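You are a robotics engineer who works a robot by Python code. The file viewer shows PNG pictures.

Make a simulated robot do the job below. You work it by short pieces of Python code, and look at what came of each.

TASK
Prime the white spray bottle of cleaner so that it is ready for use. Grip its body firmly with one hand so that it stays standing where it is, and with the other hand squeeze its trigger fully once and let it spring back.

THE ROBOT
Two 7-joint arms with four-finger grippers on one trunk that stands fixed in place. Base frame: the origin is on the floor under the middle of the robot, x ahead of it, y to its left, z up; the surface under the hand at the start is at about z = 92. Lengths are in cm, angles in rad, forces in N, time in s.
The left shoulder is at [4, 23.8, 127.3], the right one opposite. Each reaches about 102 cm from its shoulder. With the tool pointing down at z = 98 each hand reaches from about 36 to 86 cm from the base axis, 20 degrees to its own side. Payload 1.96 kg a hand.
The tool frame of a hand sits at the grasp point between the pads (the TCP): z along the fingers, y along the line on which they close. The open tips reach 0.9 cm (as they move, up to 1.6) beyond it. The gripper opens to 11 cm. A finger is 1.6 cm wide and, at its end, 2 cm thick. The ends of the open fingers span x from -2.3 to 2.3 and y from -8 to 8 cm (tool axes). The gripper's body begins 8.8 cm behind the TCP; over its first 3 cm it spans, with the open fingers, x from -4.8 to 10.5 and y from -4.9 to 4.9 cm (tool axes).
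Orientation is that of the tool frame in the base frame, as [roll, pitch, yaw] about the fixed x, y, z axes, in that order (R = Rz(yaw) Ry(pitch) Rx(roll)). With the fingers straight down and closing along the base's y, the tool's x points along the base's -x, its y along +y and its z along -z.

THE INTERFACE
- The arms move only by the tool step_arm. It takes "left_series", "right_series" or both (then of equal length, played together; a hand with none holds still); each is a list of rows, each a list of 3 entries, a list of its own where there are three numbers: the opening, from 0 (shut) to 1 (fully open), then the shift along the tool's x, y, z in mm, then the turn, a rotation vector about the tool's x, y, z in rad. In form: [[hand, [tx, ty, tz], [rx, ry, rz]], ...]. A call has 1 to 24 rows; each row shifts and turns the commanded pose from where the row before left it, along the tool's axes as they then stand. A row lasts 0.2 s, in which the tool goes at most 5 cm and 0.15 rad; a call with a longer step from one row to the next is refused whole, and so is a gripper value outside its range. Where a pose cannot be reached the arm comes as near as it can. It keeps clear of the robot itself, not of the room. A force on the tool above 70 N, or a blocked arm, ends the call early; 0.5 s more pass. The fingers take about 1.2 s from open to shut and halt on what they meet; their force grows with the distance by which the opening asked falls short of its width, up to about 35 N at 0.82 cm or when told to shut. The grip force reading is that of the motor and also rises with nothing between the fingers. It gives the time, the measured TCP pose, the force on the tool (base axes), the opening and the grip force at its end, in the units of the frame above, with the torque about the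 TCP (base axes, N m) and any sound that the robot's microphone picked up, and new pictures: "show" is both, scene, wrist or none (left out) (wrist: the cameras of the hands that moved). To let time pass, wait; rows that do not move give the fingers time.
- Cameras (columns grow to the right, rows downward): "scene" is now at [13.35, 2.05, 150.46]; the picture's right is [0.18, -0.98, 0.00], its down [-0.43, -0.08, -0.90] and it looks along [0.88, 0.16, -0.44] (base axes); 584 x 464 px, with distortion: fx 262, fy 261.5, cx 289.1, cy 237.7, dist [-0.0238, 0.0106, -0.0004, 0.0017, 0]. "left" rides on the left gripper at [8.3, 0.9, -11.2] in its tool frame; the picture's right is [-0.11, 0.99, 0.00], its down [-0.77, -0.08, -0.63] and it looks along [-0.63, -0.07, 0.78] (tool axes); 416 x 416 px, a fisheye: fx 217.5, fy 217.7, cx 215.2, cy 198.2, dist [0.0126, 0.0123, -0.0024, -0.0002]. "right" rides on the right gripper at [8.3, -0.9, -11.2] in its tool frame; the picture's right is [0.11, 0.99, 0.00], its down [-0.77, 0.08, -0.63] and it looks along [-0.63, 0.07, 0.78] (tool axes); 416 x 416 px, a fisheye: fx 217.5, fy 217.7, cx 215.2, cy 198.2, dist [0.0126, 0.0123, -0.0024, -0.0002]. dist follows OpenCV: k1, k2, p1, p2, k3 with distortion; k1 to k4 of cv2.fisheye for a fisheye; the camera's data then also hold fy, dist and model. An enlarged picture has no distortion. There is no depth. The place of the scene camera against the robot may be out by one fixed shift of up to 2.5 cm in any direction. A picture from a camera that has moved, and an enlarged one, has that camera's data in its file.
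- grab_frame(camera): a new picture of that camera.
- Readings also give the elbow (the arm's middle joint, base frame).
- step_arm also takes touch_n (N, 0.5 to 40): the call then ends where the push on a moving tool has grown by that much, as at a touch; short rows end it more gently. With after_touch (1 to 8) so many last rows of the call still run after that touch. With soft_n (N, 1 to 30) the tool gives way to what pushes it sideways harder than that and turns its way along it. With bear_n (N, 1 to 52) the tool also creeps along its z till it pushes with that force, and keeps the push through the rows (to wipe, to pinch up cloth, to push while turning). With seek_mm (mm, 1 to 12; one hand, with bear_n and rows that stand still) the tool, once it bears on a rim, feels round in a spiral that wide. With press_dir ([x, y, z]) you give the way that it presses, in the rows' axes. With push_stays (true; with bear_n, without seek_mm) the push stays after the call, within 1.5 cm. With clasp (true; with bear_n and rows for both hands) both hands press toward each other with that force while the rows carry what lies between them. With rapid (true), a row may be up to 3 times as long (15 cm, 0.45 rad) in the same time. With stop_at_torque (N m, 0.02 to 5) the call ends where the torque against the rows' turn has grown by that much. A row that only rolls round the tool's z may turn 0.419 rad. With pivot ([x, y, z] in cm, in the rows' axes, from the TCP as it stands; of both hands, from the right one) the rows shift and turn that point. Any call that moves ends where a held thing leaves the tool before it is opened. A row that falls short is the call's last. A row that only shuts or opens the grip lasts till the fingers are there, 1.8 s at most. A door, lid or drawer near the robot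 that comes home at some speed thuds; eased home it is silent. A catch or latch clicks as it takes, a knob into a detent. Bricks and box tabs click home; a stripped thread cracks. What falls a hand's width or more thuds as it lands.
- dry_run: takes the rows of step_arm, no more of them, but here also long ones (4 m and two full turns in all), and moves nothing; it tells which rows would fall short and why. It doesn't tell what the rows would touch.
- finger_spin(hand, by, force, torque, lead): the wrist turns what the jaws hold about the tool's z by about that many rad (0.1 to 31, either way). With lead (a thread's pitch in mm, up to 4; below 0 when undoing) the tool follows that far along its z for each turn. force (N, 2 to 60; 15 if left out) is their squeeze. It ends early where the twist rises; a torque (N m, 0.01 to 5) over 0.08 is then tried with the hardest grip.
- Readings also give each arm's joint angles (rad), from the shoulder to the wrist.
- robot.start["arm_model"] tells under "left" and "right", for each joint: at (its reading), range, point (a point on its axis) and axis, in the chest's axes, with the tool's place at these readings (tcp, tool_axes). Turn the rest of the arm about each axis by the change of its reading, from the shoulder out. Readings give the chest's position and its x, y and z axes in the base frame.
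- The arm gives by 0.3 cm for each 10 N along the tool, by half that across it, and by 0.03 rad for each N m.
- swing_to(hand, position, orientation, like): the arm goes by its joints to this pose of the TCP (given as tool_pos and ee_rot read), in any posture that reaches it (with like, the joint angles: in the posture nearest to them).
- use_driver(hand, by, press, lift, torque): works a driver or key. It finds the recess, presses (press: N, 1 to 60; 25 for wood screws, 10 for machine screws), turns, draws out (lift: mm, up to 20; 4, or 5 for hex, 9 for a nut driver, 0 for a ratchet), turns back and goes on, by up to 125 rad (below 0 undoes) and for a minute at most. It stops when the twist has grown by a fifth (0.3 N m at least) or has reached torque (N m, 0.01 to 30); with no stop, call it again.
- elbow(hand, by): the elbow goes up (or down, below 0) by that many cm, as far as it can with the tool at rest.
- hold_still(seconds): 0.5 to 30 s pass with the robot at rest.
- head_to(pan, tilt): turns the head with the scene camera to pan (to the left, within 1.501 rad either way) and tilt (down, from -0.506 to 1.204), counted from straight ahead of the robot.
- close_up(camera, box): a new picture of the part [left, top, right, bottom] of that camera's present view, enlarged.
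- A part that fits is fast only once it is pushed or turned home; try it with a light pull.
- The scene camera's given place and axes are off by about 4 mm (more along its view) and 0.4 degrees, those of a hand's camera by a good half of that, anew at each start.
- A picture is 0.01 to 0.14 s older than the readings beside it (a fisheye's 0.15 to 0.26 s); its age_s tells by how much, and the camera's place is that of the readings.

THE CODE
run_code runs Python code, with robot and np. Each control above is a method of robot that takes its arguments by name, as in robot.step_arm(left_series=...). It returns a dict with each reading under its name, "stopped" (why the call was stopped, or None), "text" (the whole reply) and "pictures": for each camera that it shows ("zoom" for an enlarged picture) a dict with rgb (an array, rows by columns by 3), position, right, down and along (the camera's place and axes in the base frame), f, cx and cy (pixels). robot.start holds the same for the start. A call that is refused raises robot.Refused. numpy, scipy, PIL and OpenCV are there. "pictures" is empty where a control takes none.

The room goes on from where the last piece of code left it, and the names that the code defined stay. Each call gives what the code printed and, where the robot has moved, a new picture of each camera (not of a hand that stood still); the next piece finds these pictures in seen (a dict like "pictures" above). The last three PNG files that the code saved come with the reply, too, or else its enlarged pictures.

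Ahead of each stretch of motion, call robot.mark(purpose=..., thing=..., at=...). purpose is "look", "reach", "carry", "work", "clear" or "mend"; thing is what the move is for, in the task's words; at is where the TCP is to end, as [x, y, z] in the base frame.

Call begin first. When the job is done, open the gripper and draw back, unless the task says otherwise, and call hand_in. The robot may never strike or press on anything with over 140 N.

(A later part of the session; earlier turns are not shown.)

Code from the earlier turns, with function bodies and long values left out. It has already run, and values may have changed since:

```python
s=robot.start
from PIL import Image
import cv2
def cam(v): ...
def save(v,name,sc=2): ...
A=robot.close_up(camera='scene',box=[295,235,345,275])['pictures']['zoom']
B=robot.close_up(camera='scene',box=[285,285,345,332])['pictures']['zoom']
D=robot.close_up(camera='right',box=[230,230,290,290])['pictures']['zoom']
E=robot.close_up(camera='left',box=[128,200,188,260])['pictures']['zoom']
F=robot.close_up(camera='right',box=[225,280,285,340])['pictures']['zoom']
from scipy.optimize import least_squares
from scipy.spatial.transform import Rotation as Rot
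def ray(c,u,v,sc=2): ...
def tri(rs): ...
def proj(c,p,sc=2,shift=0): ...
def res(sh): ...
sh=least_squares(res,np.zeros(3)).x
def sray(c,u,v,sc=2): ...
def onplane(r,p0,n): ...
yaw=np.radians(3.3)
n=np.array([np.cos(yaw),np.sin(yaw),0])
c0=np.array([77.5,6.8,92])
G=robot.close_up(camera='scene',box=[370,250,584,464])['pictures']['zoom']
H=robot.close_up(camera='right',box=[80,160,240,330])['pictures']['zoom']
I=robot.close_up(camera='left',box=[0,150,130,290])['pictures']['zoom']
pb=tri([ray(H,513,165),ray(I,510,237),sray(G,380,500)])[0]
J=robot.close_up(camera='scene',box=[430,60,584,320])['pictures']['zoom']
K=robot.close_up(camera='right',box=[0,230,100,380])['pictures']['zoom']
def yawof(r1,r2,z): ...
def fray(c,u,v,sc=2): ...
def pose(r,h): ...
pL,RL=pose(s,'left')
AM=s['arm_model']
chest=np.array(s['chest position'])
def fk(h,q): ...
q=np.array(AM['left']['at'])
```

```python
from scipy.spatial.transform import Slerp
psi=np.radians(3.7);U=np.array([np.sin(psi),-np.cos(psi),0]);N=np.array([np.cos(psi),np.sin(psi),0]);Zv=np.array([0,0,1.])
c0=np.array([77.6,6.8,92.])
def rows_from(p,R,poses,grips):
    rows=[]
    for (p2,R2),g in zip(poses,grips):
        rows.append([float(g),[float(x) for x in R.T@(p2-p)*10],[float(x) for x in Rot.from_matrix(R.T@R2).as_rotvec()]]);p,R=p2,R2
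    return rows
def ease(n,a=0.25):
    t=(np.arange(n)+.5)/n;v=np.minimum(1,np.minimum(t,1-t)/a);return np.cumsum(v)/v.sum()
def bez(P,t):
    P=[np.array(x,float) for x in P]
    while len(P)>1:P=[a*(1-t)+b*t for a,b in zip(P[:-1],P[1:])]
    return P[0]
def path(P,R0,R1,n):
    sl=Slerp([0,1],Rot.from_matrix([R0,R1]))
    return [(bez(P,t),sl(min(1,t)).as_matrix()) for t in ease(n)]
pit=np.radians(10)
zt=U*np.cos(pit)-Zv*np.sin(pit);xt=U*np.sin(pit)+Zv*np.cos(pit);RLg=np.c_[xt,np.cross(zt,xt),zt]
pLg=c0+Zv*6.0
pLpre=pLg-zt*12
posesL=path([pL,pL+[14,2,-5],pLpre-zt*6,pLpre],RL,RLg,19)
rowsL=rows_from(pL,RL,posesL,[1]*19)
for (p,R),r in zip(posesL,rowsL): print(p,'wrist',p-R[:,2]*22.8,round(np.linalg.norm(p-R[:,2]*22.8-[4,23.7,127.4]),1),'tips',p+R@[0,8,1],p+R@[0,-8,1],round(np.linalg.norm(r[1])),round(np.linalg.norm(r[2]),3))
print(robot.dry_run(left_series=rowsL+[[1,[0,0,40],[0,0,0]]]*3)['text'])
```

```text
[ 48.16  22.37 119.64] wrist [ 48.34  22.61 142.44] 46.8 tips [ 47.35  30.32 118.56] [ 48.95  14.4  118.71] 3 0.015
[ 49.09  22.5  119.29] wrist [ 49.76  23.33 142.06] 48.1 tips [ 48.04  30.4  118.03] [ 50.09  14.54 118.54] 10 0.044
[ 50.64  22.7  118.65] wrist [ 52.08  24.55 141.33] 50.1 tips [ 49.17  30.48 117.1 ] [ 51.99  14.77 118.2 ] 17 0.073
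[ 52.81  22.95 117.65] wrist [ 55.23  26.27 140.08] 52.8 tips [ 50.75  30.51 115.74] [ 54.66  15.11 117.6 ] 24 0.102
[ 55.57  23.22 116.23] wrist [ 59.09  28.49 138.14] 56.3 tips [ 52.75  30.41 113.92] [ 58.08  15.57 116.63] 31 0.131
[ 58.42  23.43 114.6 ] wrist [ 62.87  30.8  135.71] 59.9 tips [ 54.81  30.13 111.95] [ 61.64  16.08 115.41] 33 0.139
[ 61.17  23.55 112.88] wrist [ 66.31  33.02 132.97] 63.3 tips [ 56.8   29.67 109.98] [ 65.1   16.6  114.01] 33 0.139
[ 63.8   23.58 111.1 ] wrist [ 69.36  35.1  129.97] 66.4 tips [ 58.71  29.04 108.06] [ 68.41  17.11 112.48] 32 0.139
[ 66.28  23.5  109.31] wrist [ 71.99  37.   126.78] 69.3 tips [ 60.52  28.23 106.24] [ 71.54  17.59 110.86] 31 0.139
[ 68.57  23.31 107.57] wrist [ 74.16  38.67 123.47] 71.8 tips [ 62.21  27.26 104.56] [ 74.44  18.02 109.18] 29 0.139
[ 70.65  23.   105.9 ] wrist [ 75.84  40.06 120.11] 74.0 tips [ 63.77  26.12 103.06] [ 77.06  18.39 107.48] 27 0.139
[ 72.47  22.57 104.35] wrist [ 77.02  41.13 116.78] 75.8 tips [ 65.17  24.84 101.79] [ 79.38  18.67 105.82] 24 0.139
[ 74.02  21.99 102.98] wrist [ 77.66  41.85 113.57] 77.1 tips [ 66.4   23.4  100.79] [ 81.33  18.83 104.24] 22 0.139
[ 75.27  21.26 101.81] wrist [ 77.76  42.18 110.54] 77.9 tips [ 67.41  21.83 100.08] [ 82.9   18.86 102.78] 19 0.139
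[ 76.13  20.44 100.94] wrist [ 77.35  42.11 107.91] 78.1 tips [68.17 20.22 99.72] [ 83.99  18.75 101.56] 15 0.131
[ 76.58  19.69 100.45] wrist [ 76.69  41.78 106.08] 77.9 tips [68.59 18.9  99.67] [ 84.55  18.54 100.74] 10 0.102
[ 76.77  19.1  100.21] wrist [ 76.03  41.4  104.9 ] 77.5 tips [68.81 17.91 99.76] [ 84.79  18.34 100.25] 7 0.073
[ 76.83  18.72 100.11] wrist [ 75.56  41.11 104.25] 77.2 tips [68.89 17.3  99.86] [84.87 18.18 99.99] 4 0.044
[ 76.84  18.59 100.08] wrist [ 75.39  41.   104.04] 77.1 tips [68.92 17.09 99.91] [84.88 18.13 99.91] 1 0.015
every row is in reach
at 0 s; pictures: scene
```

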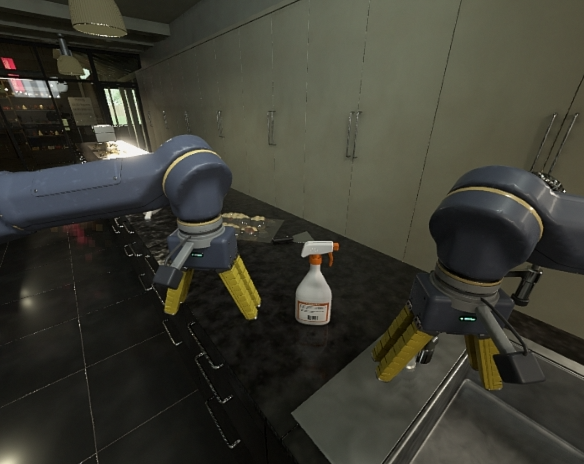

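```python
posesL=path([pL,pL+[12,1,-5],pLpre-zt*4+[-3,0,1.5],pLpre],RL,RLg,19)
rowsL=rows_from(pL,RL,posesL,[1]*19)
print([round(float(np.linalg.norm(p-R[:,2]*22.8-[4,23.7,127.4])),1) for p,R in posesL])
print([ (p+R@[0,-8,1]).round(1) for p,R in posesL[8:]])
d=robot.dry_run(left_series=rowsL)['text'];print(d)
if 'every row is in reach' in d:
    robot.mark(purpose='reach',thing='body of the white spray bottle',at=[float(x) for x in pLg])
    r=robot.step_arm(left_series=rowsL,show='both');print(r['text'])
    cmdL=(pLpre.copy(),RLg.copy())
```

```text
[46.8, 47.9, 49.7, 52.2, 55.4, 58.6, 61.7, 64.6, 67.3, 69.8, 72.0, 73.9, 75.4, 76.4, 77.1, 77.3, 77.2, 77.1, 77.1]
[array([ 69.7,  16.5, 111.3]), array([ 72.6,  16.9, 109.6]), array([ 75.3,  17.3, 108. ]), array([ 77.7,  17.6, 106.3]), array([ 79.8,  17.9, 104.7]), array([ 81.7,  18.1, 103.2]), array([ 83.1,  18.2, 101.9]), array([ 84. ,  18.2, 100.9]), array([ 84.5,  18.2, 100.3]), array([ 84.8,  18.1, 100. ]), array([84.9, 18.1, 99.9])]
every row is in reach
time: 4.1
left_tool_pos: [76.79, 18.54, 99.95]
left_ee_rot: [3.131, -1.392, -1.492]
left_force: [-0.4, 0.1, -0.5]
left_torque: [0.01, -0.03, -0.02]
left_width: 10.99
left_gripper_force: 0.0
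left_joint angles: [1.114, 0.463, -1.033, 0.628, -1.152, 1.665, -2.192]
left_elbow: [41.67, 40.97, 110.62]
right_tool_pos: [42.88, -12.33, 117.87]
right_ee_rot: [3.141, 0.001, -3.054]
right_force: [-0.5, -0.3, -0.3]
right_torque: [-0.03, 0.0, 0.03]
right_width: 11.0
right_gripper_force: 0.0
right_joint angles: [1.754, 0.606, -1.388, 2.192, -2.005, 2.121, -2.335]
right_elbow: [41.62, -46.34, 134.81]
left joints allow a turn about the tool's z of: [0.698, -5.411]
chest position: [0.0, -0.12, 127.36]
chest axes: [[1.0, 0.0, 0.0], [0.0, 1.0, 0.0001], [0.0, -0.0001, 1.0]]
head pan, tilt: [0.178, 0.456]
at 4 s; pictures: scene, left
```

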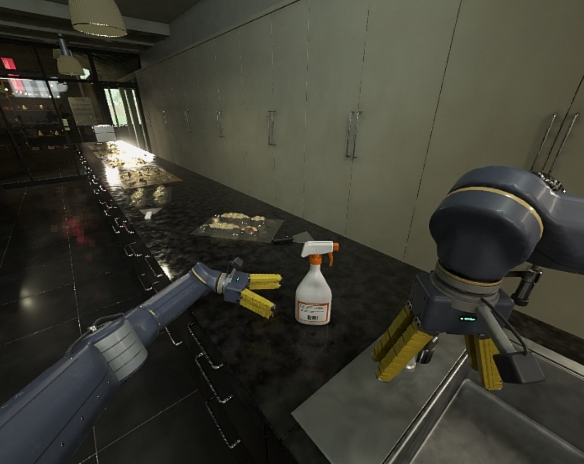

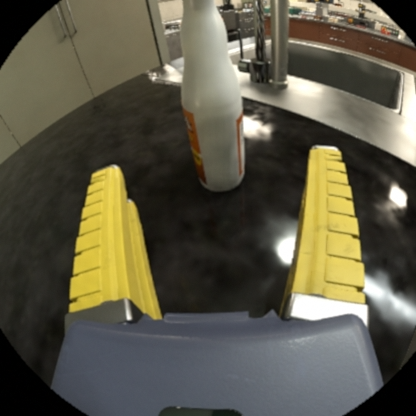

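```python
L1=robot.close_up(camera='left',box=[115,0,315,200])['pictures']['zoom'];print(cam(L1))
im=cv2.resize(L1['rgb'],None,fx=2,fy=2,interpolation=cv2.INTER_CUBIC)
def ring(z,a,b,e=2,c=None):
    c=c0 if c is None else c
    t=np.linspace(0,2*np.pi,60);cs,sn=np.cos(t),np.sin(t)
    return np.array([c[0],c[1],z])+np.outer(np.sign(cs)*abs(cs)**(2/e)*a,U)+np.outer(np.sign(sn)*abs(sn)**(2/e)*b,N)
def draw(im,c,P,col=(0,255,0),shift=0):
    for uv in proj(c,P,shift=shift): cv2.circle(im,(int(round(uv[0])),int(round(uv[1]))),1,col,-1)
for z,a,b in [(93.5,5.4,2.7),(100.5,5.4,2.7),(111,1.4,1.4)]: draw(im,L1,ring(z,a,b,2.5 if a>2 else 2))
Image.fromarray(im).save('a.png')
S1=robot.close_up(camera='scene',box=[180,230,350,340])['pictures']['zoom'];save(S1,'b.png')
```

```text
{'position': array([ 75.22,  27.94, 110.36]), 'right': array([-0.99, -0.05, -0.1 ]), 'down': array([ 0.03,  0.76, -0.65]), 'along': array([ 0.11, -0.65, -0.75]), 'f': 297.7, 'cx': 208.3, 'cy': 412.5, 'age_s': 0.207}
at 4 s; pictures: a.png, b.png
```

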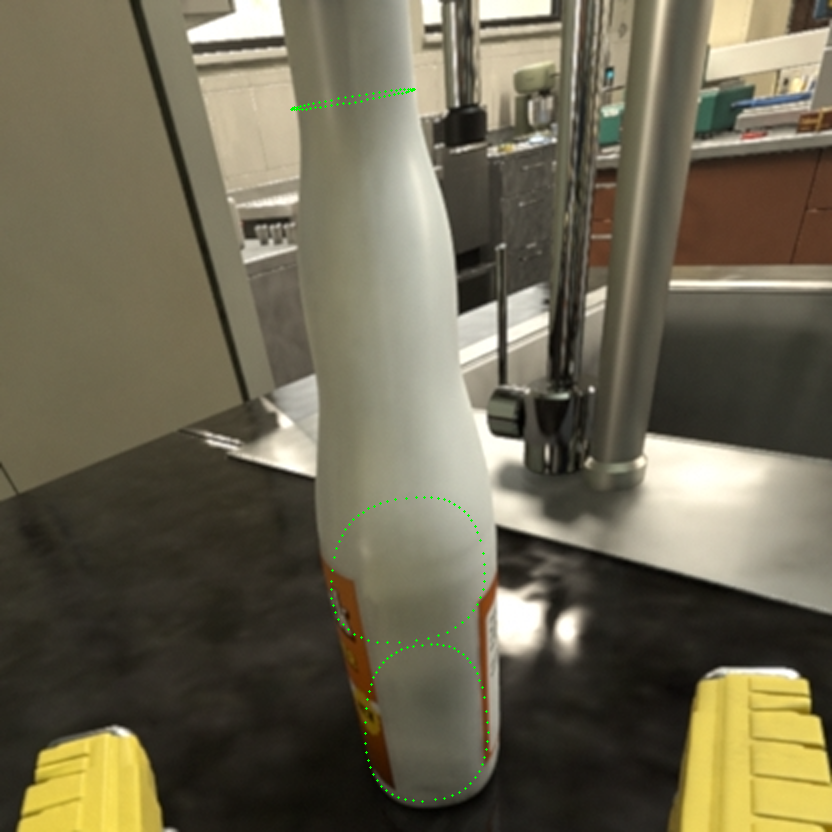

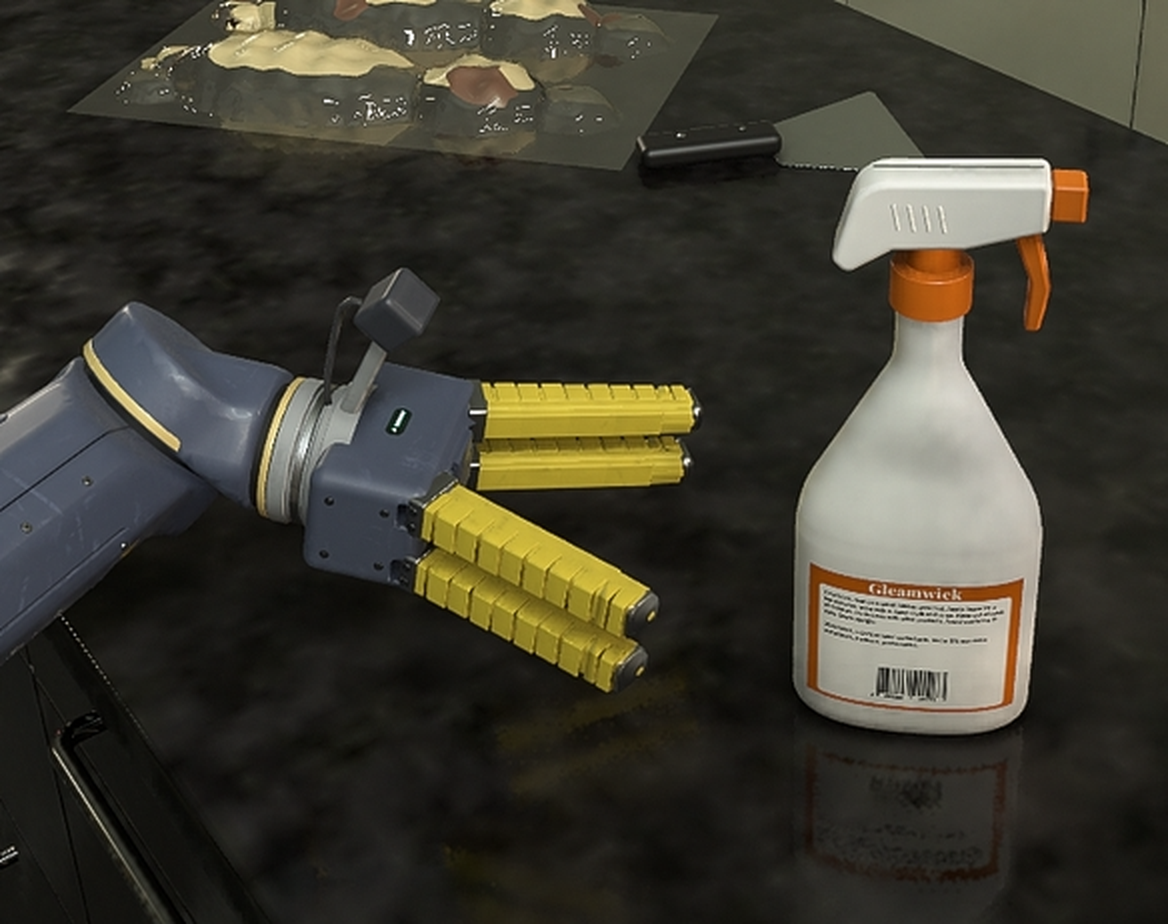

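```python
pLg=np.array([77.6,6.85,98.1])
ps=path([cmdL[0],pLg],RLg,RLg,7)
rows=rows_from(cmdL[0],RLg,ps,[1,1,1,0.95,0.9,0.85,0.8])+[[0,[0,0,0],[0,0,0]]]*3
robot.mark(purpose='reach',thing='body of the white spray bottle',at=[float(x) for x in pLg])
r=robot.step_arm(left_series=rows,show='both');print(r['text'])
cmdL=(pLg.copy(),RLg.copy())
S2=robot.close_up(camera='scene',box=[265,230,365,330])['pictures']['zoom'];save(S2,'a.png')
A2=robot.close_up(camera='scene',box=[295,235,345,275])['pictures']['zoom'];save(A2,'b.png')
```

```text
time: 7.4
left_tool_pos: [77.56, 6.75, 98.1]
left_ee_rot: [3.139, -1.394, -1.497]
left_force: [-0.9, 0.2, 0.0]
left_mean force: [-0.94, 0.2, 0.02]
left_torque: [0.03, -0.03, 0.02]
left_width: 5.48
left_gripper_force: 34.8
left_joint angles: [1.08, 0.318, -1.011, 0.665, -1.143, 1.456, -2.075]
left_elbow: [42.54, 35.05, 108.97]
right_tool_pos: [42.87, -12.32, 117.88]
right_ee_rot: [-3.141, 0.001, -3.054]
right_force: [-0.9, 0.7, 0.0]
right_mean force: [-0.24, 0.04, -0.01]
right_torque: [0.03, 0.01, -0.04]
right_width: 11.0
right_gripper_force: 0.0
right_joint angles: [1.754, 0.606, -1.388, 2.192, -2.005, 2.121, -2.335]
right_elbow: [41.46, -46.41, 134.85]
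left joints allow a turn about the tool's z of: [0.873, -5.236]
chest position: [0.0, -0.11, 127.36]
chest axes: [[1.0, 0.0, 0.0], [0.0, 1.0, 0.0], [0.0, 0.0, 1.0]]
head pan, tilt: [0.178, 0.456]
at 7 s; pictures: scene, left, a.png, b.png
```

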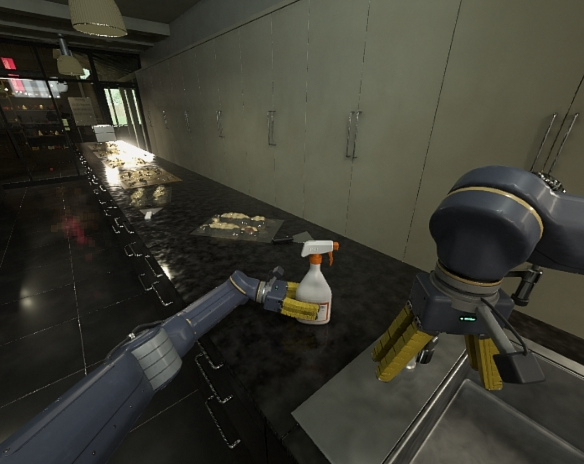

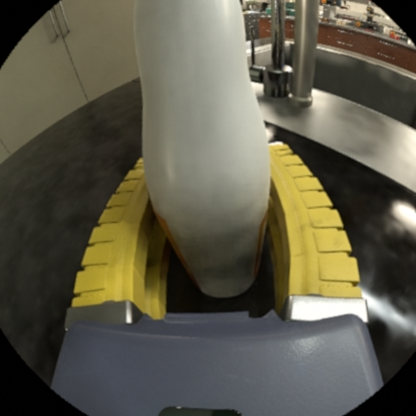

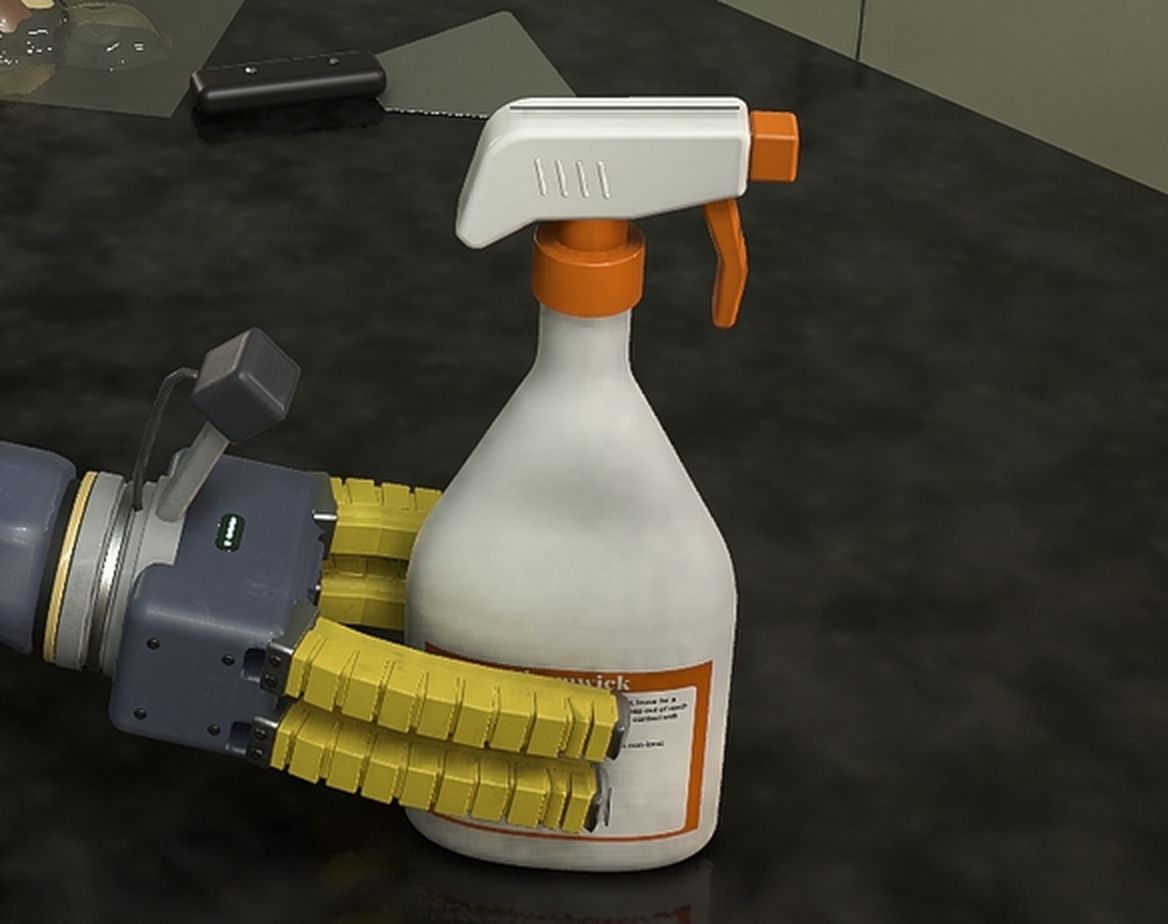

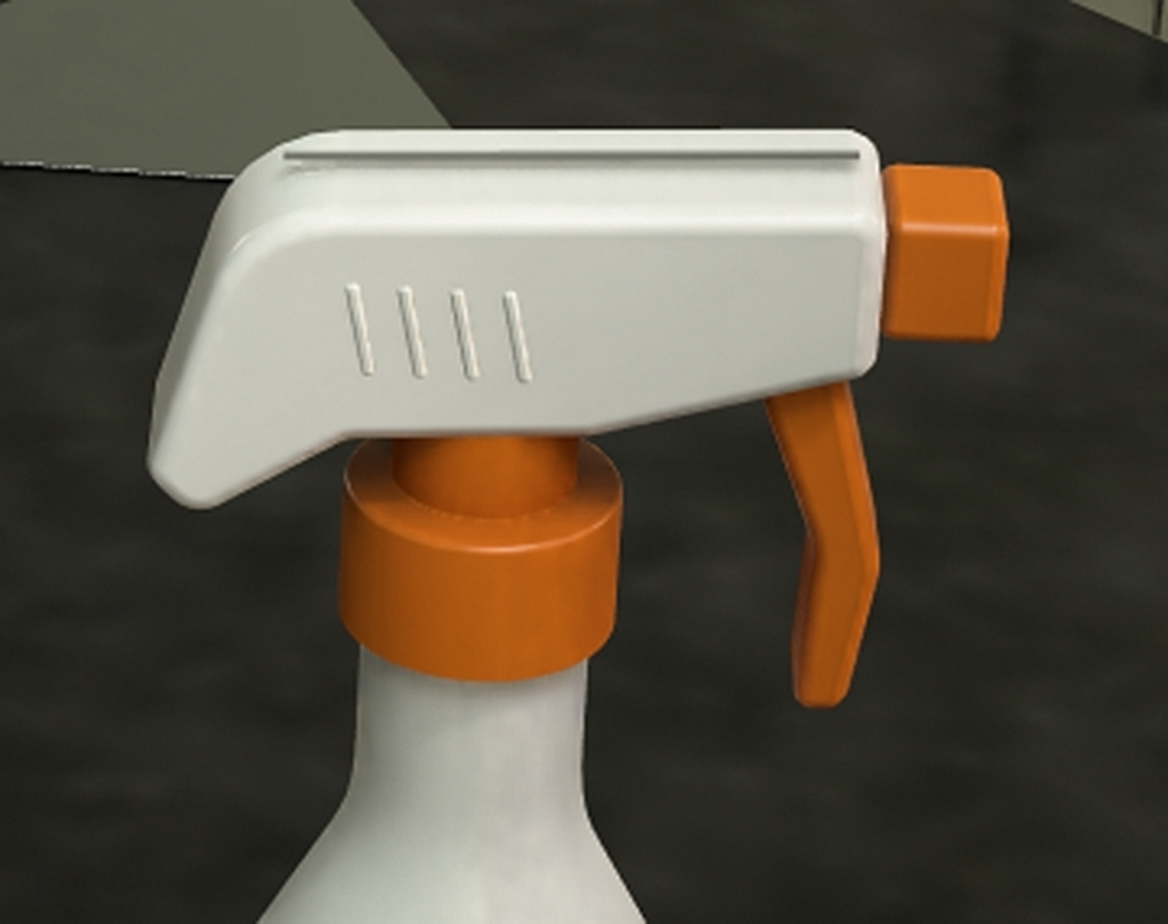

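```python
c1=np.array([77.8,6.8,0.])
psi2=np.radians(4.0);U2=np.array([np.sin(psi2),-np.cos(psi2),0]);N2=np.array([np.cos(psi2),np.sin(psi2),0])
ro=np.radians(5)
yt=-U2*np.cos(ro)+Zv*np.sin(ro);RRg=np.c_[np.cross(yt,N2),yt,N2]
pRg=c1+U2*1.55+Zv*111.6
pRpre=pRg-N2*7.5
pR,RR=pose(r,'right')
n=17
posesR=path([pR,pR+[8,8,-2],pRpre-N2*8,pRpre],RR,RRg,n)
gr=list(np.linspace(1,0.78,n))
gr=[1]*8+[0.96,0.92,0.88,0.84,0.8]+[0.8]*4
rowsR=rows_from(pR,RR,posesR,gr)
for (p,R),x in zip(posesR,rowsR): print(p,'wrist',p-R[:,2]*22.8,'tip',p+R@[0,-8,1],'cam',p+R@[10.5,0,-10],round(np.linalg.norm(x[1])),round(np.linalg.norm(x[2]),3))
print(robot.dry_run(right_series=rowsR+[[0.8,[0,0,40],[0,0,0]]]*2)['text'])
```

```text
[ 43.09 -12.1  117.82] wrist [ 42.74 -12.13 140.62] tip [ 43.8  -20.07 116.82] cam [ 32.48 -13.02 127.66] 3 0.014
[ 43.77 -11.43 117.65] wrist [ 42.44 -11.58 140.41] tip [ 44.5  -19.4  116.64] cam [ 32.74 -12.38 127.01] 10 0.043
[ 44.93 -10.32 117.34] wrist [ 41.97 -10.66 139.94] tip [ 45.71 -18.28 116.31] cam [ 33.25 -11.31 125.88] 16 0.072
[ 46.62  -8.78 116.87] wrist [ 41.4   -9.37 139.05] tip [ 47.46 -16.73 115.82] cam [ 34.14  -9.8  124.18] 23 0.101
[ 48.75  -6.92 116.25] wrist [ 40.87  -7.81 137.63] tip [ 49.67 -14.86 115.2 ] cam [ 35.47  -7.96 121.97] 29 0.123
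[ 50.96  -5.12 115.61] wrist [ 40.52  -6.26 135.85] tip [ 51.96 -13.05 114.55] cam [ 37.07  -6.14 119.65] 29 0.123
[ 53.22  -3.4  114.95] wrist [ 40.39  -4.75 133.75] tip [ 54.29 -11.32 113.9 ] cam [ 38.94  -4.38 117.26] 29 0.123
[ 55.51  -1.77 114.3 ] wrist [ 40.47  -3.31 131.38] tip [ 56.66  -9.68 113.27] cam [ 41.04  -2.68 114.84] 29 0.123
[ 57.8   -0.27 113.68] wrist [ 40.79  -1.95 128.77] tip [ 59.03  -8.18 112.68] cam [ 43.38  -1.08 112.44] 28 0.123
[ 60.09   1.08 113.11] wrist [ 41.36  -0.69 125.99] tip [ 61.39  -6.82 112.14] cam [ 45.92   0.39 110.11] 27 0.123
[ 62.35   2.26 112.6 ] wrist [ 42.18   0.43 123.08] tip [ 63.71  -5.64 111.67] cam [ 48.65   1.72 107.89] 26 0.123
[ 64.55   3.24 112.18] wrist [ 43.25   1.41 120.09] tip [ 65.97  -4.65 111.3 ] cam [ 51.52   2.87 105.83] 24 0.123
[ 66.68   3.99 111.86] wrist [ 44.56   2.2  117.09] tip [ 68.16  -3.89 111.04] cam [ 54.53   3.81 103.96] 23 0.123
[ 68.37   4.43 111.68] wrist [ 45.83   2.71 114.64] tip [ 69.88  -3.45 110.91] cam [ 57.07   4.42 102.6 ] 18 0.101
[ 69.53   4.64 111.62] wrist [ 46.83   2.98 112.93] tip [ 71.07  -3.24 110.89] cam [ 58.91   4.75 101.75] 12 0.072
[ 70.2    4.71 111.6 ] wrist [ 47.46   3.11 111.93] tip [ 71.75  -3.17 110.9 ] cam [ 60.02   4.9  101.29] 7 0.043
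[ 70.43   4.73 111.6 ] wrist [ 47.68   3.14 111.6 ] tip [ 71.98  -3.15 110.9 ] cam [ 60.39   4.95 101.14] 2 0.014
right hand would fall short: row 12, 13, 14, 15, 16, 19 (row 12: joint 3, 5 at its end (1 is at the shoulder); short by 2.1 cm and 0.105 rad; another posture of the arm reaches the last pose)
at 7 s; pictures: scene
```

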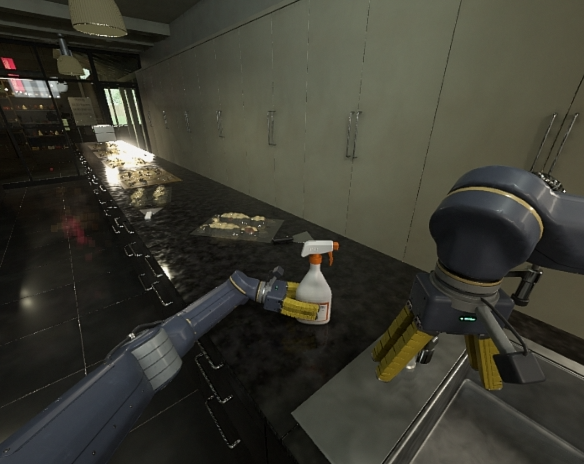

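```python
rng=np.array(AM['right']['range']);qR=np.array(r['right_joint angles'])
def ik(h,p,R,q0,w=0.02,fix=None):
    def f(q):
        pp,Rr,P=fk(h,q)
        e=[(pp-p)/10,Rot.from_matrix(Rr.T@R).as_rotvec(),w*(q-q0)]
        if fix is not None:e.append([q[fix[0]]-fix[1]])
        return np.concatenate(e)
    o=least_squares(f,np.clip(q0,rng[:,0]+1e-3,rng[:,1]-1e-3),bounds=(rng[:,0],rng[:,1]))
    return o.x,np.linalg.norm(o.fun[:6])
def Rright(pitch,roll=5,flip=False,yaw=4):
    ps=np.radians(yaw);u=np.array([np.sin(ps),-np.cos(ps),0]);nn=np.array([np.cos(ps),np.sin(ps),0])
    ro=np.radians(roll);y=-u*np.cos(ro)+Zv*np.sin(ro);x=np.cross(y,nn);p=np.radians(pitch)
    z=nn*np.cos(p)+x*np.sin(p)
    if flip:y=-y
    return np.c_[np.cross(y,z),y,z]
for pitch in (0,10,20,30):
  for flip in (False,):
    R=Rright(pitch,flip=flip);p=pRg-R[:,2]*7.5
    for q3 in (-2.2,-1.9,-1.6,-1.3,-1.0,-0.7):
        q,e=ik('right',p,R,qR,w=0.002,fix=(2,q3));print(pitch,flip,q,round(e,3),'elbow',fk('right',q)[2][3])
```

```text
0 False [ 2.05 -0.17 -2.41  1.76 -2.86  1.57 -1.11] 0.384 elbow [ 43.45 -14.29 145.25]
0 False [ 1.93  0.04 -2.14  1.76 -2.86  1.54 -1.44] 0.52 elbow [ 46.12 -23.12 141.32]
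0 False [ 1.7   0.29 -1.79  1.8  -2.86  1.39 -1.85] 0.654 elbow [ 47.1  -33.3  132.27]
0 False [ 1.33  0.44 -1.36  1.83 -2.86  1.13 -2.28] 0.73 elbow [ 44.4  -39.86 118.22]
0 False [ 0.9   0.39 -0.91  1.83 -2.86  0.82 -2.74] 0.723 elbow [ 38.   -38.33 102.74]
0 False [ 0.59  0.18 -0.6   1.79 -2.86  0.52 -3.  ] 0.658 elbow [ 30.63 -30.22  92.42]
10 False [ 2.05 -0.04 -2.31  1.8  -2.86  1.46 -1.22] 0.268 elbow [ 44.27 -19.64 145.51]
10 False [ 1.89  0.14 -2.04  1.79 -2.86  1.48 -1.56] 0.375 elbow [ 46.43 -27.07 139.98]
10 False [ 1.7   0.29 -1.75  1.8  -2.86  1.44 -1.88] 0.478 elbow [ 47.09 -33.37 132.19]
10 False [ 1.44  0.39 -1.43  1.82 -2.86  1.35 -2.2 ] 0.565 elbow [ 45.96 -37.55 122.52]
10 False [ 1.15  0.4  -1.09  1.83 -2.86  1.21 -2.53] 0.628 elbow [ 42.88 -38.48 111.68]
10 False [ 0.8   0.28 -0.7   1.84 -2.86  1.01 -2.94] 0.658 elbow [ 36.65 -33.94  99.02]
20 False [ 2.03  0.05 -2.24  1.82 -2.86  1.37 -1.3 ] 0.121 elbow [ 44.68 -23.68 145.08]
20 False [ 1.86  0.19 -1.97  1.8  -2.86  1.46 -1.64] 0.21 elbow [ 46.53 -29.21 138.88]
20 False [ 1.69  0.28 -1.71  1.79 -2.86  1.49 -1.93] 0.305 elbow [ 47.15 -33.22 131.95]
20 False [ 1.49  0.34 -1.43  1.79 -2.86  1.48 -2.2 ] 0.399 elbow [ 46.66 -35.79 124.33]
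20 False [ 1.27  0.36 -1.15  1.8  -2.86  1.44 -2.47] 0.489 elbow [ 45.   -36.65 116.09]
20 False [ 1.03  0.31 -0.85  1.81 -2.86  1.36 -2.76] 0.573 elbow [ 41.93 -35.14 107.23]
30 False [ 2.04  0.1  -2.2   1.8  -2.77  1.26 -1.36] 0.0 elbow [ 44.46 -25.87 145.48]
30 False [ 1.84  0.21 -1.91  1.79 -2.86  1.46 -1.71] 0.04 elbow [ 46.64 -30.33 137.88]
30 False [ 1.67  0.27 -1.66  1.76 -2.86  1.56 -2.  ] 0.138 elbow [ 47.3  -32.72 131.51]
30 False [ 1.51  0.31 -1.4   1.74 -2.86  1.6  -2.25] 0.243 elbow [ 47.14 -34.12 125.15]
30 False [ 1.33  0.31 -1.15  1.74 -2.86  1.61 -2.49] 0.352 elbow [ 46.19 -34.54 118.59]
30 False [ 1.16  0.28 -0.9   1.75 -2.86  1.59 -2.72] 0.463 elbow [ 44.4  -33.69 111.79]
at 7 s; pictures: none, as the robot has not moved
```

```python
rs=np.random.RandomState(0)
for pitch in (0,10):
  for flip in (False,True):
    R=Rright(pitch,flip=flip);p=pRg-R[:,2]*7.5
    for q3 in (-1.5,-1.0,-0.6):
        sols=[]
        for k in range(10):
            q0=qR.copy();q0[4:]=rs.uniform(-2.8,2.8,3);q0[2]=q3
            q,e=ik('right',p,R,q0,w=0.0005,fix=(2,q3))
            if e<0.01 and not any(np.abs(q-x).max()<0.1 for x in sols):
                sols.append(q);print(pitch,flip,q,'dq',q-qR,'elbow',fk('right',q)[2][3])
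```

```text
0 False [ 1.17  0.24 -1.5   1.83  0.18 -1.8   2.15] dq [-0.59 -0.37 -0.11 -0.36  2.19 -3.92  4.49] elbow [ 44.37 -31.18 110.41]
0 False [ 1.17  0.24 -1.5   1.83  2.2   1.8  -2.12] dq [-0.59 -0.37 -0.11 -0.36  4.2  -0.32  0.22] elbow [ 44.36 -31.18 110.4 ]
0 False [ 0.78  0.11 -1.    1.83 -0.15 -1.49  1.55] dq [-0.98 -0.5   0.39 -0.36  1.85 -3.61  3.89] elbow [ 36.28 -25.95  96.98]
0 False [ 0.78  0.11 -1.    1.83  2.13  1.48 -2.45] dq [-0.98 -0.5   0.39 -0.36  4.13 -0.64 -0.11] elbow [ 36.27 -25.94  96.97]
0 False [ 0.5  -0.16 -0.6   1.83 -0.35 -1.13  0.99] dq [-1.26 -0.77  0.79 -0.36  1.65 -3.25  3.32] elbow [ 27.15 -14.94  90.58]
0 True [ 1.17  0.24 -1.5   1.83  0.18 -1.8  -0.99] dq [-0.59 -0.37 -0.11 -0.36  2.19 -3.92  1.34] elbow [ 44.37 -31.18 110.41]
0 True [ 1.17  0.24 -1.5   1.83  2.2   1.8   1.02] dq [-0.59 -0.37 -0.11 -0.36  4.2  -0.32  3.36] elbow [ 44.36 -31.18 110.4 ]
0 True [ 0.78  0.11 -1.    1.83 -0.15 -1.49 -1.59] dq [-0.98 -0.5   0.39 -0.36  1.85 -3.61  0.75] elbow [ 36.28 -25.95  96.97]
0 True [ 0.77  0.11 -1.    1.83  2.13  1.48  0.69] dq [-0.98 -0.5   0.39 -0.36  4.13 -0.64  3.03] elbow [ 36.27 -25.94  96.96]
0 True [ 0.5  -0.16 -0.6   1.83  2.18  1.13  0.37] dq [-1.26 -0.77  0.79 -0.36  4.18 -0.99  2.71] elbow [ 27.14 -14.92  90.58]
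0 True [ 0.5  -0.16 -0.6   1.83 -0.35 -1.13 -2.15] dq [-1.26 -0.77  0.79 -0.36  1.65 -3.25  0.18] elbow [ 27.15 -14.94  90.58]
10 False [ 1.28  0.25 -1.5   1.87  0.49 -1.85  2.16] dq [-0.47 -0.36 -0.11 -0.32  2.5  -3.97  4.49] elbow [ 45.93 -31.67 115.04]
10 False [ 0.88  0.12 -1.    1.87  0.19 -1.7   1.58] dq [-0.87 -0.49  0.39 -0.32  2.2  -3.82  3.91] elbow [ 39.27 -26.35 100.53]
10 False [ 0.88  0.12 -1.    1.87  2.3   1.7  -2.6 ] dq [-0.87 -0.49  0.39 -0.32  4.31 -0.42 -0.27] elbow [ 39.26 -26.34 100.52]
10 False [ 0.6  -0.16 -0.6   1.87 -0.06 -1.45  1.  ] dq [-1.16 -0.77  0.79 -0.32  1.95 -3.57  3.34] elbow [ 30.65 -15.04  93.01]
10 False [ 0.6  -0.16 -0.6   1.87  2.25  1.44 -2.97] dq [-1.16 -0.77  0.79 -0.32  4.26 -0.68 -0.64] elbow [ 30.64 -15.02  93.01]
10 True [ 1.28  0.25 -1.5   1.87  2.46  1.85  0.99] dq [-0.47 -0.36 -0.11 -0.32  4.47 -0.27  3.32] elbow [ 45.92 -31.66 115.01]
10 True [ 1.28  0.25 -1.5   1.87  0.49 -1.85 -0.98] dq [-0.47 -0.36 -0.11 -0.32  2.5  -3.97  1.35] elbow [ 45.93 -31.66 115.03]
10 True [ 0.88  0.12 -1.    1.87  2.3   1.7   0.54] dq [-0.87 -0.49  0.39 -0.32  4.31 -0.42  2.88] elbow [ 39.25 -26.34 100.51]
10 True [ 0.88  0.12 -1.    1.87  0.19 -1.7  -1.57] dq [-0.87 -0.49  0.39 -0.32  2.2  -3.82  0.77] elbow [ 39.26 -26.35 100.53]
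10 True [ 0.6  -0.16 -0.6   1.87  2.25  1.44  0.17] dq [-1.16 -0.77  0.79 -0.32  4.26 -0.68  2.5 ] elbow [ 30.64 -15.02  93.01]
10 True [ 0.6  -0.16 -0.6   1.87 -0.06 -1.45 -2.14] dq [-1.16 -0.77  0.79 -0.32  1.95 -3.57  0.19] elbow [ 30.65 -15.04  93.01]
at 7 s; pictures: none, as the robot has not moved
```

```python
def target(pitch,roll,zedge=113.5,s_mid=1.55):
    R=Rright(pitch,roll)
    # upper edge of the upper back finger meets the collar at (s=-1.68,n=0,zedge), at tool z=0
    pc=c1-U2*1.68+Zv*zedge
    return pc+R[:,0]*2.3-R[:,1]*(1.68+s_mid),R
for pitch in (32,35,38,42):
    pg,R=target(pitch,4);pp=pg-R[:,2]*7
    ps=path([pR,pR+[8,7,1],pp-R[:,2]*5+[-2,0,0],pp],RR,R,14)
    rw=rows_from(pR,RR,ps,[1]*14)
    print(pitch,pg,pp,robot.dry_run(right_series=rw+[[0.8,[0,0,35],[0,0,0]]]*2+[[0.8,[0,10,0],[0,0,0]]])['text'])
    q=qR.copy()
    for p_,R_ in ps+[(pg,R)]:
        q,e=ik('right',p_,R_,q,w=0.01)
    print('   ',q,round(e,4),fk('right',q)[2][3],fk('right',q)[2][5])
```

```text
32 [ 76.68   5.31 111.33] [ 70.78   4.64 115.03] every row is in reach
    [ 1.76  0.16 -1.95  1.59 -2.86  1.33 -1.71] 0.0 [ 47.61 -28.03 134.46] [ 57.46   3.12 123.37]
35 [ 76.58   5.3  111.4 ] [ 70.88   4.62 115.4 ] every row is in reach
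    [ 1.67  0.19 -1.8   1.58 -2.86  1.4  -1.9 ] 0.0 [ 47.9  -29.2  131.18] [ 58.02   3.09 124.43]
38 [ 76.49   5.29 111.47] [ 71.     4.6  115.77] every row is in reach
    [ 1.61  0.2  -1.68  1.56 -2.86  1.47 -2.05] 0.0 [ 48.   -29.61 128.64] [ 58.64   3.06 125.46]
42 [ 76.36   5.27 111.57] [ 71.2    4.58 116.24] every row is in reach
    [ 1.57  0.2  -1.59  1.53 -2.82  1.52 -2.17] 0.0 [ 48.03 -29.49 127.32] [ 59.54   3.03 126.78]
at 7 s; pictures: scene
```

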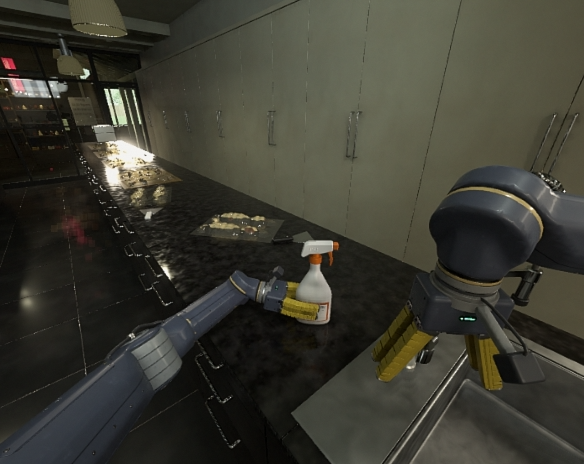

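```python
pRg,RRg=target(36,4);pRpre=pRg-RRg[:,2]*6
ps=path([pR,pR+[8,7,1],pRpre-RRg[:,2]*5+[-2,0,0],pRpre],RR,RRg,14)
rowsR=rows_from(pR,RR,ps,[1]*5+[0.96,0.92,0.88,0.84,0.8]+[0.8]*4)
d=robot.dry_run(right_series=rowsR+[[0.8,[0,0,30],[0,0,0]]]*2)['text'];print(d)
if 'every row is in reach' in d:
    robot.mark(purpose='reach',thing='trigger of the white spray bottle',at=[float(x) for x in pRg])
    r=robot.step_arm(right_series=rowsR,show='both');print(r['text'])
    cmdR=(pRpre.copy(),RRg.copy());print(pRpre,Rot.from_matrix(RRg).as_euler('xyz'))
    R1=robot.close_up(camera='right',box=[125,100,305,280])['pictures']['zoom'];print(cam(R1));save(R1,'a.png')
```

```text
every row is in reach
time: 10.5
left_tool_pos: [77.56, 6.75, 98.1]
left_ee_rot: [3.139, -1.394, -1.498]
left_force: [0.7, 0.2, 0.7]
left_torque: [-0.02, 0.07, 0.07]
left_width: 5.48
left_gripper_force: 35.2
left_joint angles: [1.08, 0.318, -1.011, 0.665, -1.143, 1.456, -2.077]
left_elbow: [42.54, 35.05, 108.97]
right_tool_pos: [71.78, 4.73, 114.8]
right_ee_rot: [3.021, 0.941, 3.117]
right_force: [-0.2, 0.0, -0.2]
right_torque: [0.04, -0.05, -0.01]
right_width: 8.82
right_gripper_force: 1.5
right_joint angles: [1.841, 0.209, -1.904, 1.752, -2.765, 1.429, -1.763]
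right_elbow: [46.65, -30.1, 137.99]
right joints allow a turn about the tool's z of: [4.887, -1.92]
chest position: [0.0, -0.11, 127.36]
chest axes: [[1.0, 0.0, 0.0], [0.0, 1.0, 0.0], [0.0, 0.0, 1.0]]
head pan, tilt: [0.178, 0.456]
[ 71.72   4.71 114.94] [3.02 0.94 3.12]
{'position': array([ 57.93,   2.8 , 114.6 ]), 'right': array([-0.13,  0.99, -0.02]), 'down': array([-0.06,  0.01,  1.  ]), 'along': array([0.99, 0.13, 0.06]), 'f': 441.9, 'cx': 208.3, 'cy': 228.9, 'age_s': 0.221}
at 11 s; pictures: scene, right, a.png
```

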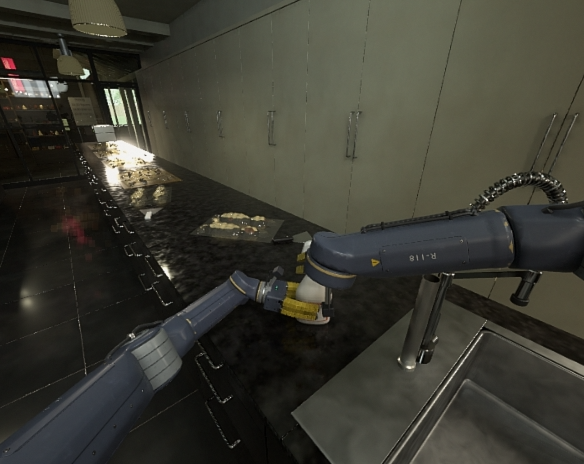

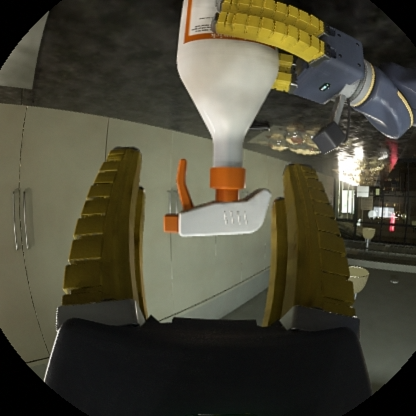

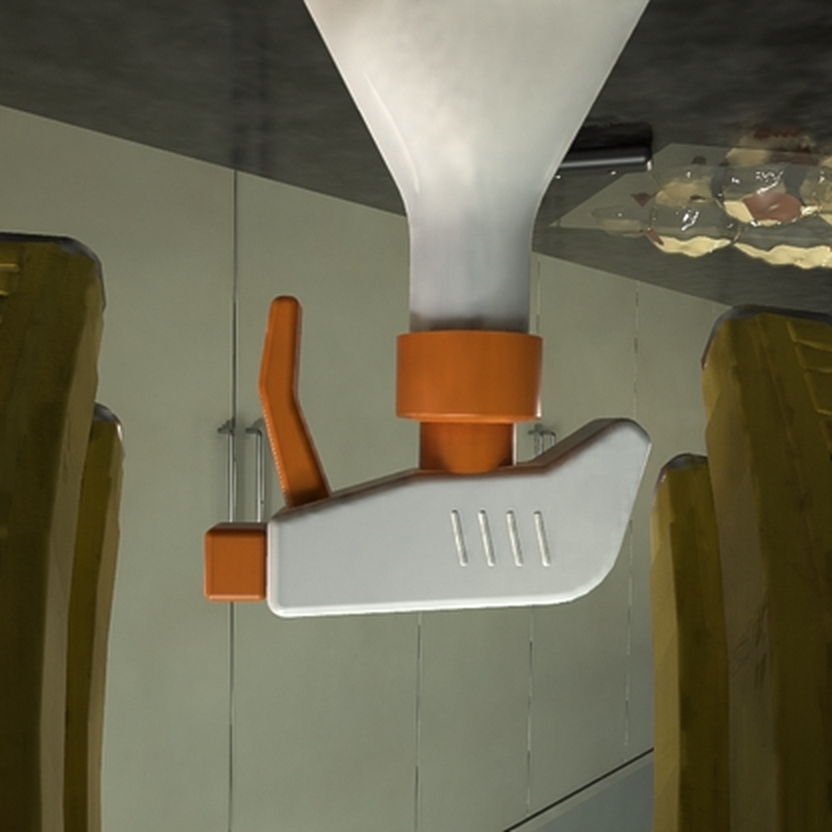

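```python
def loc(p): q=p-c1; return np.array([q@U2,q@N2,q[2]])
for nm,a,b in [('rib1 top',(352,287),(548,564)),('rib1 bot',(368,373),(538,513)),('rib4 top',(511,294),(464,564)),('rib4 bot',(525,378),(455,512)),('nozzle front top',(1000,230),(208,598)),('nozzle front bot',(996,338),(208,531)),('tail bot',(198,507),(622,419)),('tip',(820,706),(286,296))]:
    p,e=tri([sray(A2,*a),ray(R1,*b)]);print(nm,p,loc(p),e)
print()
for nm,uv,off in [('collar f bot',(397,336),0),('collar b bot',(543,338),0),('collar f top',(397,414),0),('collar b top',(541,416),0),('neck f',(410,270),0),('neck b',(531,270),0),('neck f low',(407,215),0),('neck b low',(537,215),0),('sh f',(387,165),0),('sh b',(562,165),0),('tail bot',(622,419),-1.2),('tail end',(651,440),-1.2),('tip',(286,296),-.4),('tip front',(270,305),.4),('knee front',(258,388),.4),('trig top front',(286,505),.4),('tip back',(301,305),-.5)]:
    print(nm,loc(onplane(ray(R1,*uv),c1+N2*off,N2)))
pm,Rm=pose(r,'right')
print()
for nm,uv,y in [('front low finger tip lower',(101,262),-4.41),('front low finger tip upper',(106,305),-4.41),('front up tip lower',(120,420),-4.41),('front up tip upper',(124,445),-4.41),('back low lower',(715,325),4.41),('back low upper',(701,368),4.41),('back up lower',(662,465),4.41),('back up upper',(653,492),4.41)]:
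    p=onplane(ray(R1,*uv),pm+Rm[:,2]*1.0,Rm[:,2]);print(nm,Rm.T@(p-pm))
```

```text
rib1 top [ 76.54   8.31 117.94] [ -1.6   -1.15 117.94] [0.07, 0.07]
rib1 bot [ 76.56   8.08 116.82] [ -1.36  -1.15 116.82] [0.08, 0.08]
rib4 top [ 76.66   6.47 117.95] [  0.25  -1.16 117.95] [0.07, 0.07]
rib4 bot [ 76.73   6.26 116.82] [  0.46  -1.11 116.82] [0.07, 0.07]
nozzle front top [ 77.53   0.95 118.83] [  5.82  -0.68 118.83] [0.07, 0.07]
nozzle front bot [ 77.64   0.9  117.36] [  5.87  -0.57 117.36] [0.04, 0.04]
tail bot [ 76.75  10.03 114.72] [ -3.29  -0.83 114.72] [0.12, 0.12]
tip [ 77.53   2.57 112.21] [  4.2   -0.56 112.21] [0.05, 0.05]

collar f bot [  1.8    0.   112.98]
collar b bot [ -1.54   0.   112.95]
collar f top [  1.78   0.   114.74]
collar b top [ -1.53   0.   114.73]
neck f [  1.53  -0.   111.49]
neck b [ -1.23   0.   111.42]
neck f low [  1.61  -0.   110.27]
neck b low [ -1.33  -0.   110.19]
sh f [  2.08   0.   109.18]
sh b [ -1.88   0.   109.05]
tail bot [ -3.07  -1.2  114.76]
tail end [ -3.72  -1.2  115.21]
tip [  4.26  -0.4  112.19]
tip front [  4.69   0.4  112.3 ]
knee front [  4.95   0.4  114.19]
trig top front [  4.3    0.4  116.88]
tip back [  3.93  -0.5  112.39]

front low finger tip lower [ 1.72 -5.05  1.  ]
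front low finger tip upper [ 0.98 -5.06  1.  ]
front up tip lower [-1.27 -5.08  1.  ]
front up tip upper [-1.82 -5.06  1.  ]
back low lower [1.64 4.51 1.  ]
back low upper [0.83 4.54 1.  ]
back up lower [-1.26  4.48  1.  ]
back up upper [-1.9   4.49  1.  ]
at 11 s; pictures: none, as the robot has not moved
```

```python
c1=c1-U2*0.17
pRg,RRg2=target(36,1.5,zedge=113.42,s_mid=1.5)
ps=path([cmdR[0],pRg],cmdR[1],RRg2,6)
rows=rows_from(cmdR[0],cmdR[1],ps,[0.8,0.77,0.74,0.71,0.68,0.68])
print(robot.dry_run(right_series=rows)['text'])
robot.mark(purpose='reach',thing='trigger of the white spray bottle',at=[float(x) for x in pRg])
r=robot.step_arm(right_series=rows,touch_n=5,show='both');print(r['text'],r['stopped'])
cmdR=(pRg.copy(),RRg2.copy());print(pRg)
R2=robot.close_up(camera='right',box=[115,100,315,300])['pictures']['zoom'];print(cam(R2));save(R2,'a.png')
```

```text
every row is in reach
time: 13.3
left_tool_pos: [77.55, 6.76, 98.1]
left_ee_rot: [3.141, -1.394, -1.502]
left_force: [0.9, 0.9, 1.2]
left_torque: [0.03, -0.06, -0.08]
left_width: 5.48
left_gripper_force: 35.1
left_joint angles: [1.082, 0.318, -1.011, 0.663, -1.143, 1.459, -2.079]
left_elbow: [42.54, 35.05, 108.97]
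right_tool_pos: [76.8, 5.44, 111.34]
right_ee_rot: [3.095, 0.937, -3.106]
right_force: [0.5, 0.3, -0.1]
right_torque: [-0.03, -0.02, 0.01]
right_width: 7.59
right_gripper_force: 2.2
right_joint angles: [1.803, 0.14, -1.977, 1.559, -2.709, 1.292, -1.782]
right_elbow: [47.52, -27.22, 136.38]
right joints allow a turn about the tool's z of: [4.887, -1.745]
chest position: [0.0, -0.12, 127.36]
chest axes: [[1.0, 0.0, 0.0], [0.0, 1.0, 0.0001], [0.0, -0.0001, 1.0]]
head pan, tilt: [0.178, 0.456] None
[ 76.54   5.43 111.48]
{'position': array([ 62.76,   3.55, 111.26]), 'right': array([-0.13,  0.99, -0.06]), 'down': array([-0.06,  0.05,  1.  ]), 'along': array([0.99, 0.14, 0.05]), 'f': 389.7, 'cx': 208.2, 'cy': 203.4, 'age_s': 0.216}
at 13 s; pictures: scene, right, a.png
```

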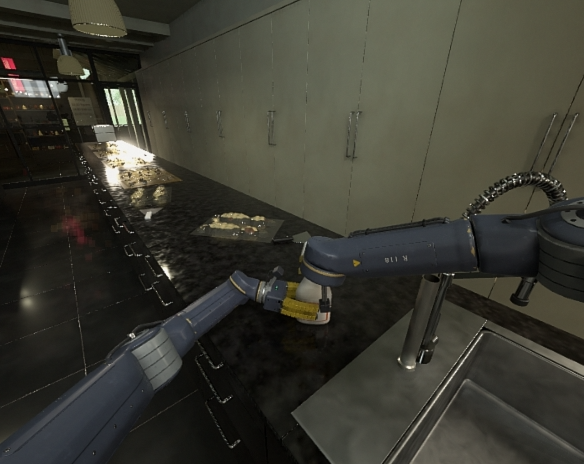

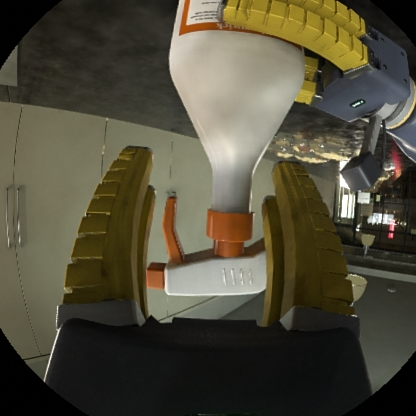

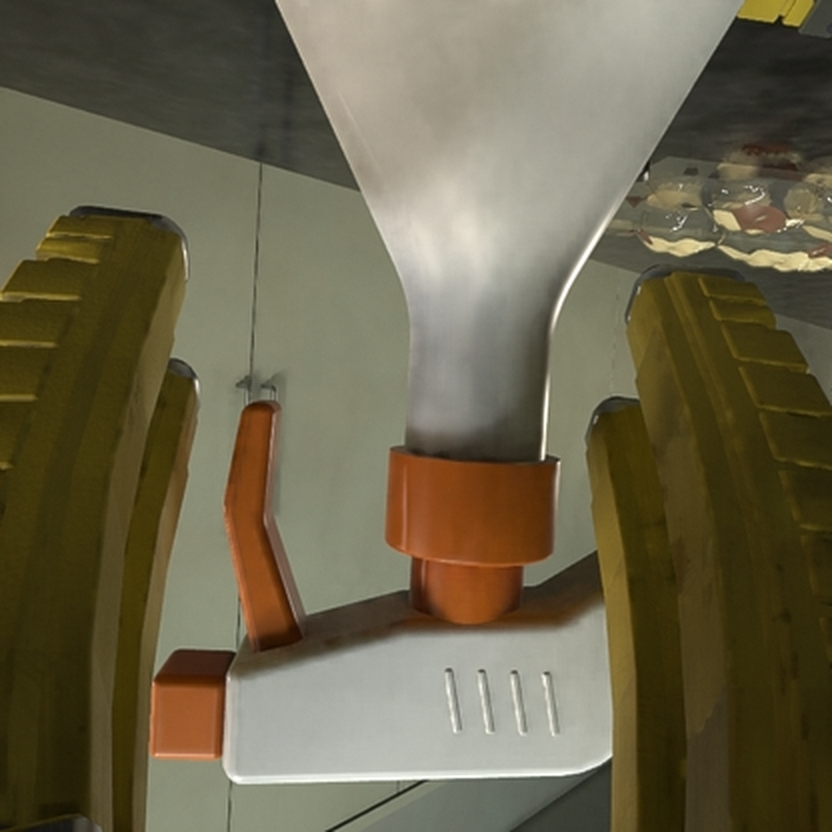

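```python
ws=[7.1,6.7,6.3,5.9,5.5,5.1,4.7,4.7,4.7]
cum=[0,0,0.03,0.15,0.3,0.47,0.64,0.75,0.75]
dy=np.diff([0]+cum)*10
rows=[[w/11,[0,float(d),0],[0,0,0]] for w,d in zip(ws,dy)]
robot.mark(purpose='work',thing='trigger of the white spray bottle',at=[float(x) for x in cmdR[0]+cmdR[1][:,1]*0.9])
r=robot.step_arm(right_series=rows,show='both');print(r['text'],r['stopped'])
cmdR=(cmdR[0]+cmdR[1][:,1]*cum[-1],cmdR[1])
R3=robot.close_up(camera='right',box=[115,100,315,300])['pictures']['zoom'];print(cam(R3));save(R3,'a.png')
```

```text
time: 15.9
left_tool_pos: [77.53, 6.77, 98.14]
left_ee_rot: [-3.122, -1.4, -1.524]
left_force: [-0.9, -0.1, 1.9]
left_torque: [-0.12, -0.16, -0.07]
left_width: 5.51
left_gripper_force: 35.9
left_joint angles: [1.08, 0.318, -1.009, 0.661, -1.141, 1.463, -2.087]
left_elbow: [42.91, 35.05, 108.74]
right_tool_pos: [76.4, 6.15, 111.3]
right_ee_rot: [3.094, 0.94, -3.11]
right_force: [1.6, -1.9, 0.1]
right_torque: [0.02, 0.03, 0.04]
right_width: 5.0
right_gripper_force: 8.7
right_joint angles: [1.801, 0.124, -1.977, 1.548, -2.71, 1.297, -1.778]
right_elbow: [47.59, -26.3, 135.98]
right joints allow a turn about the tool's z of: [4.887, -1.745]
chest position: [0.01, -0.11, 127.36]
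chest axes: [[1.0, -0.0001, -0.0001], [0.0001, 1.0, 0.0], [0.0001, 0.0, 1.0]]
head pan, tilt: [0.178, 0.456]
heard: click None
{'position': array([ 62.86,   4.17, 111.16]), 'right': array([-0.13,  0.99, -0.06]), 'down': array([-0.06,  0.05,  1.  ]), 'along': array([0.99, 0.14, 0.05]), 'f': 389.7, 'cx': 208.2, 'cy': 203.4, 'age_s': 0.205}
at 16 s; pictures: scene, right, a.png
```

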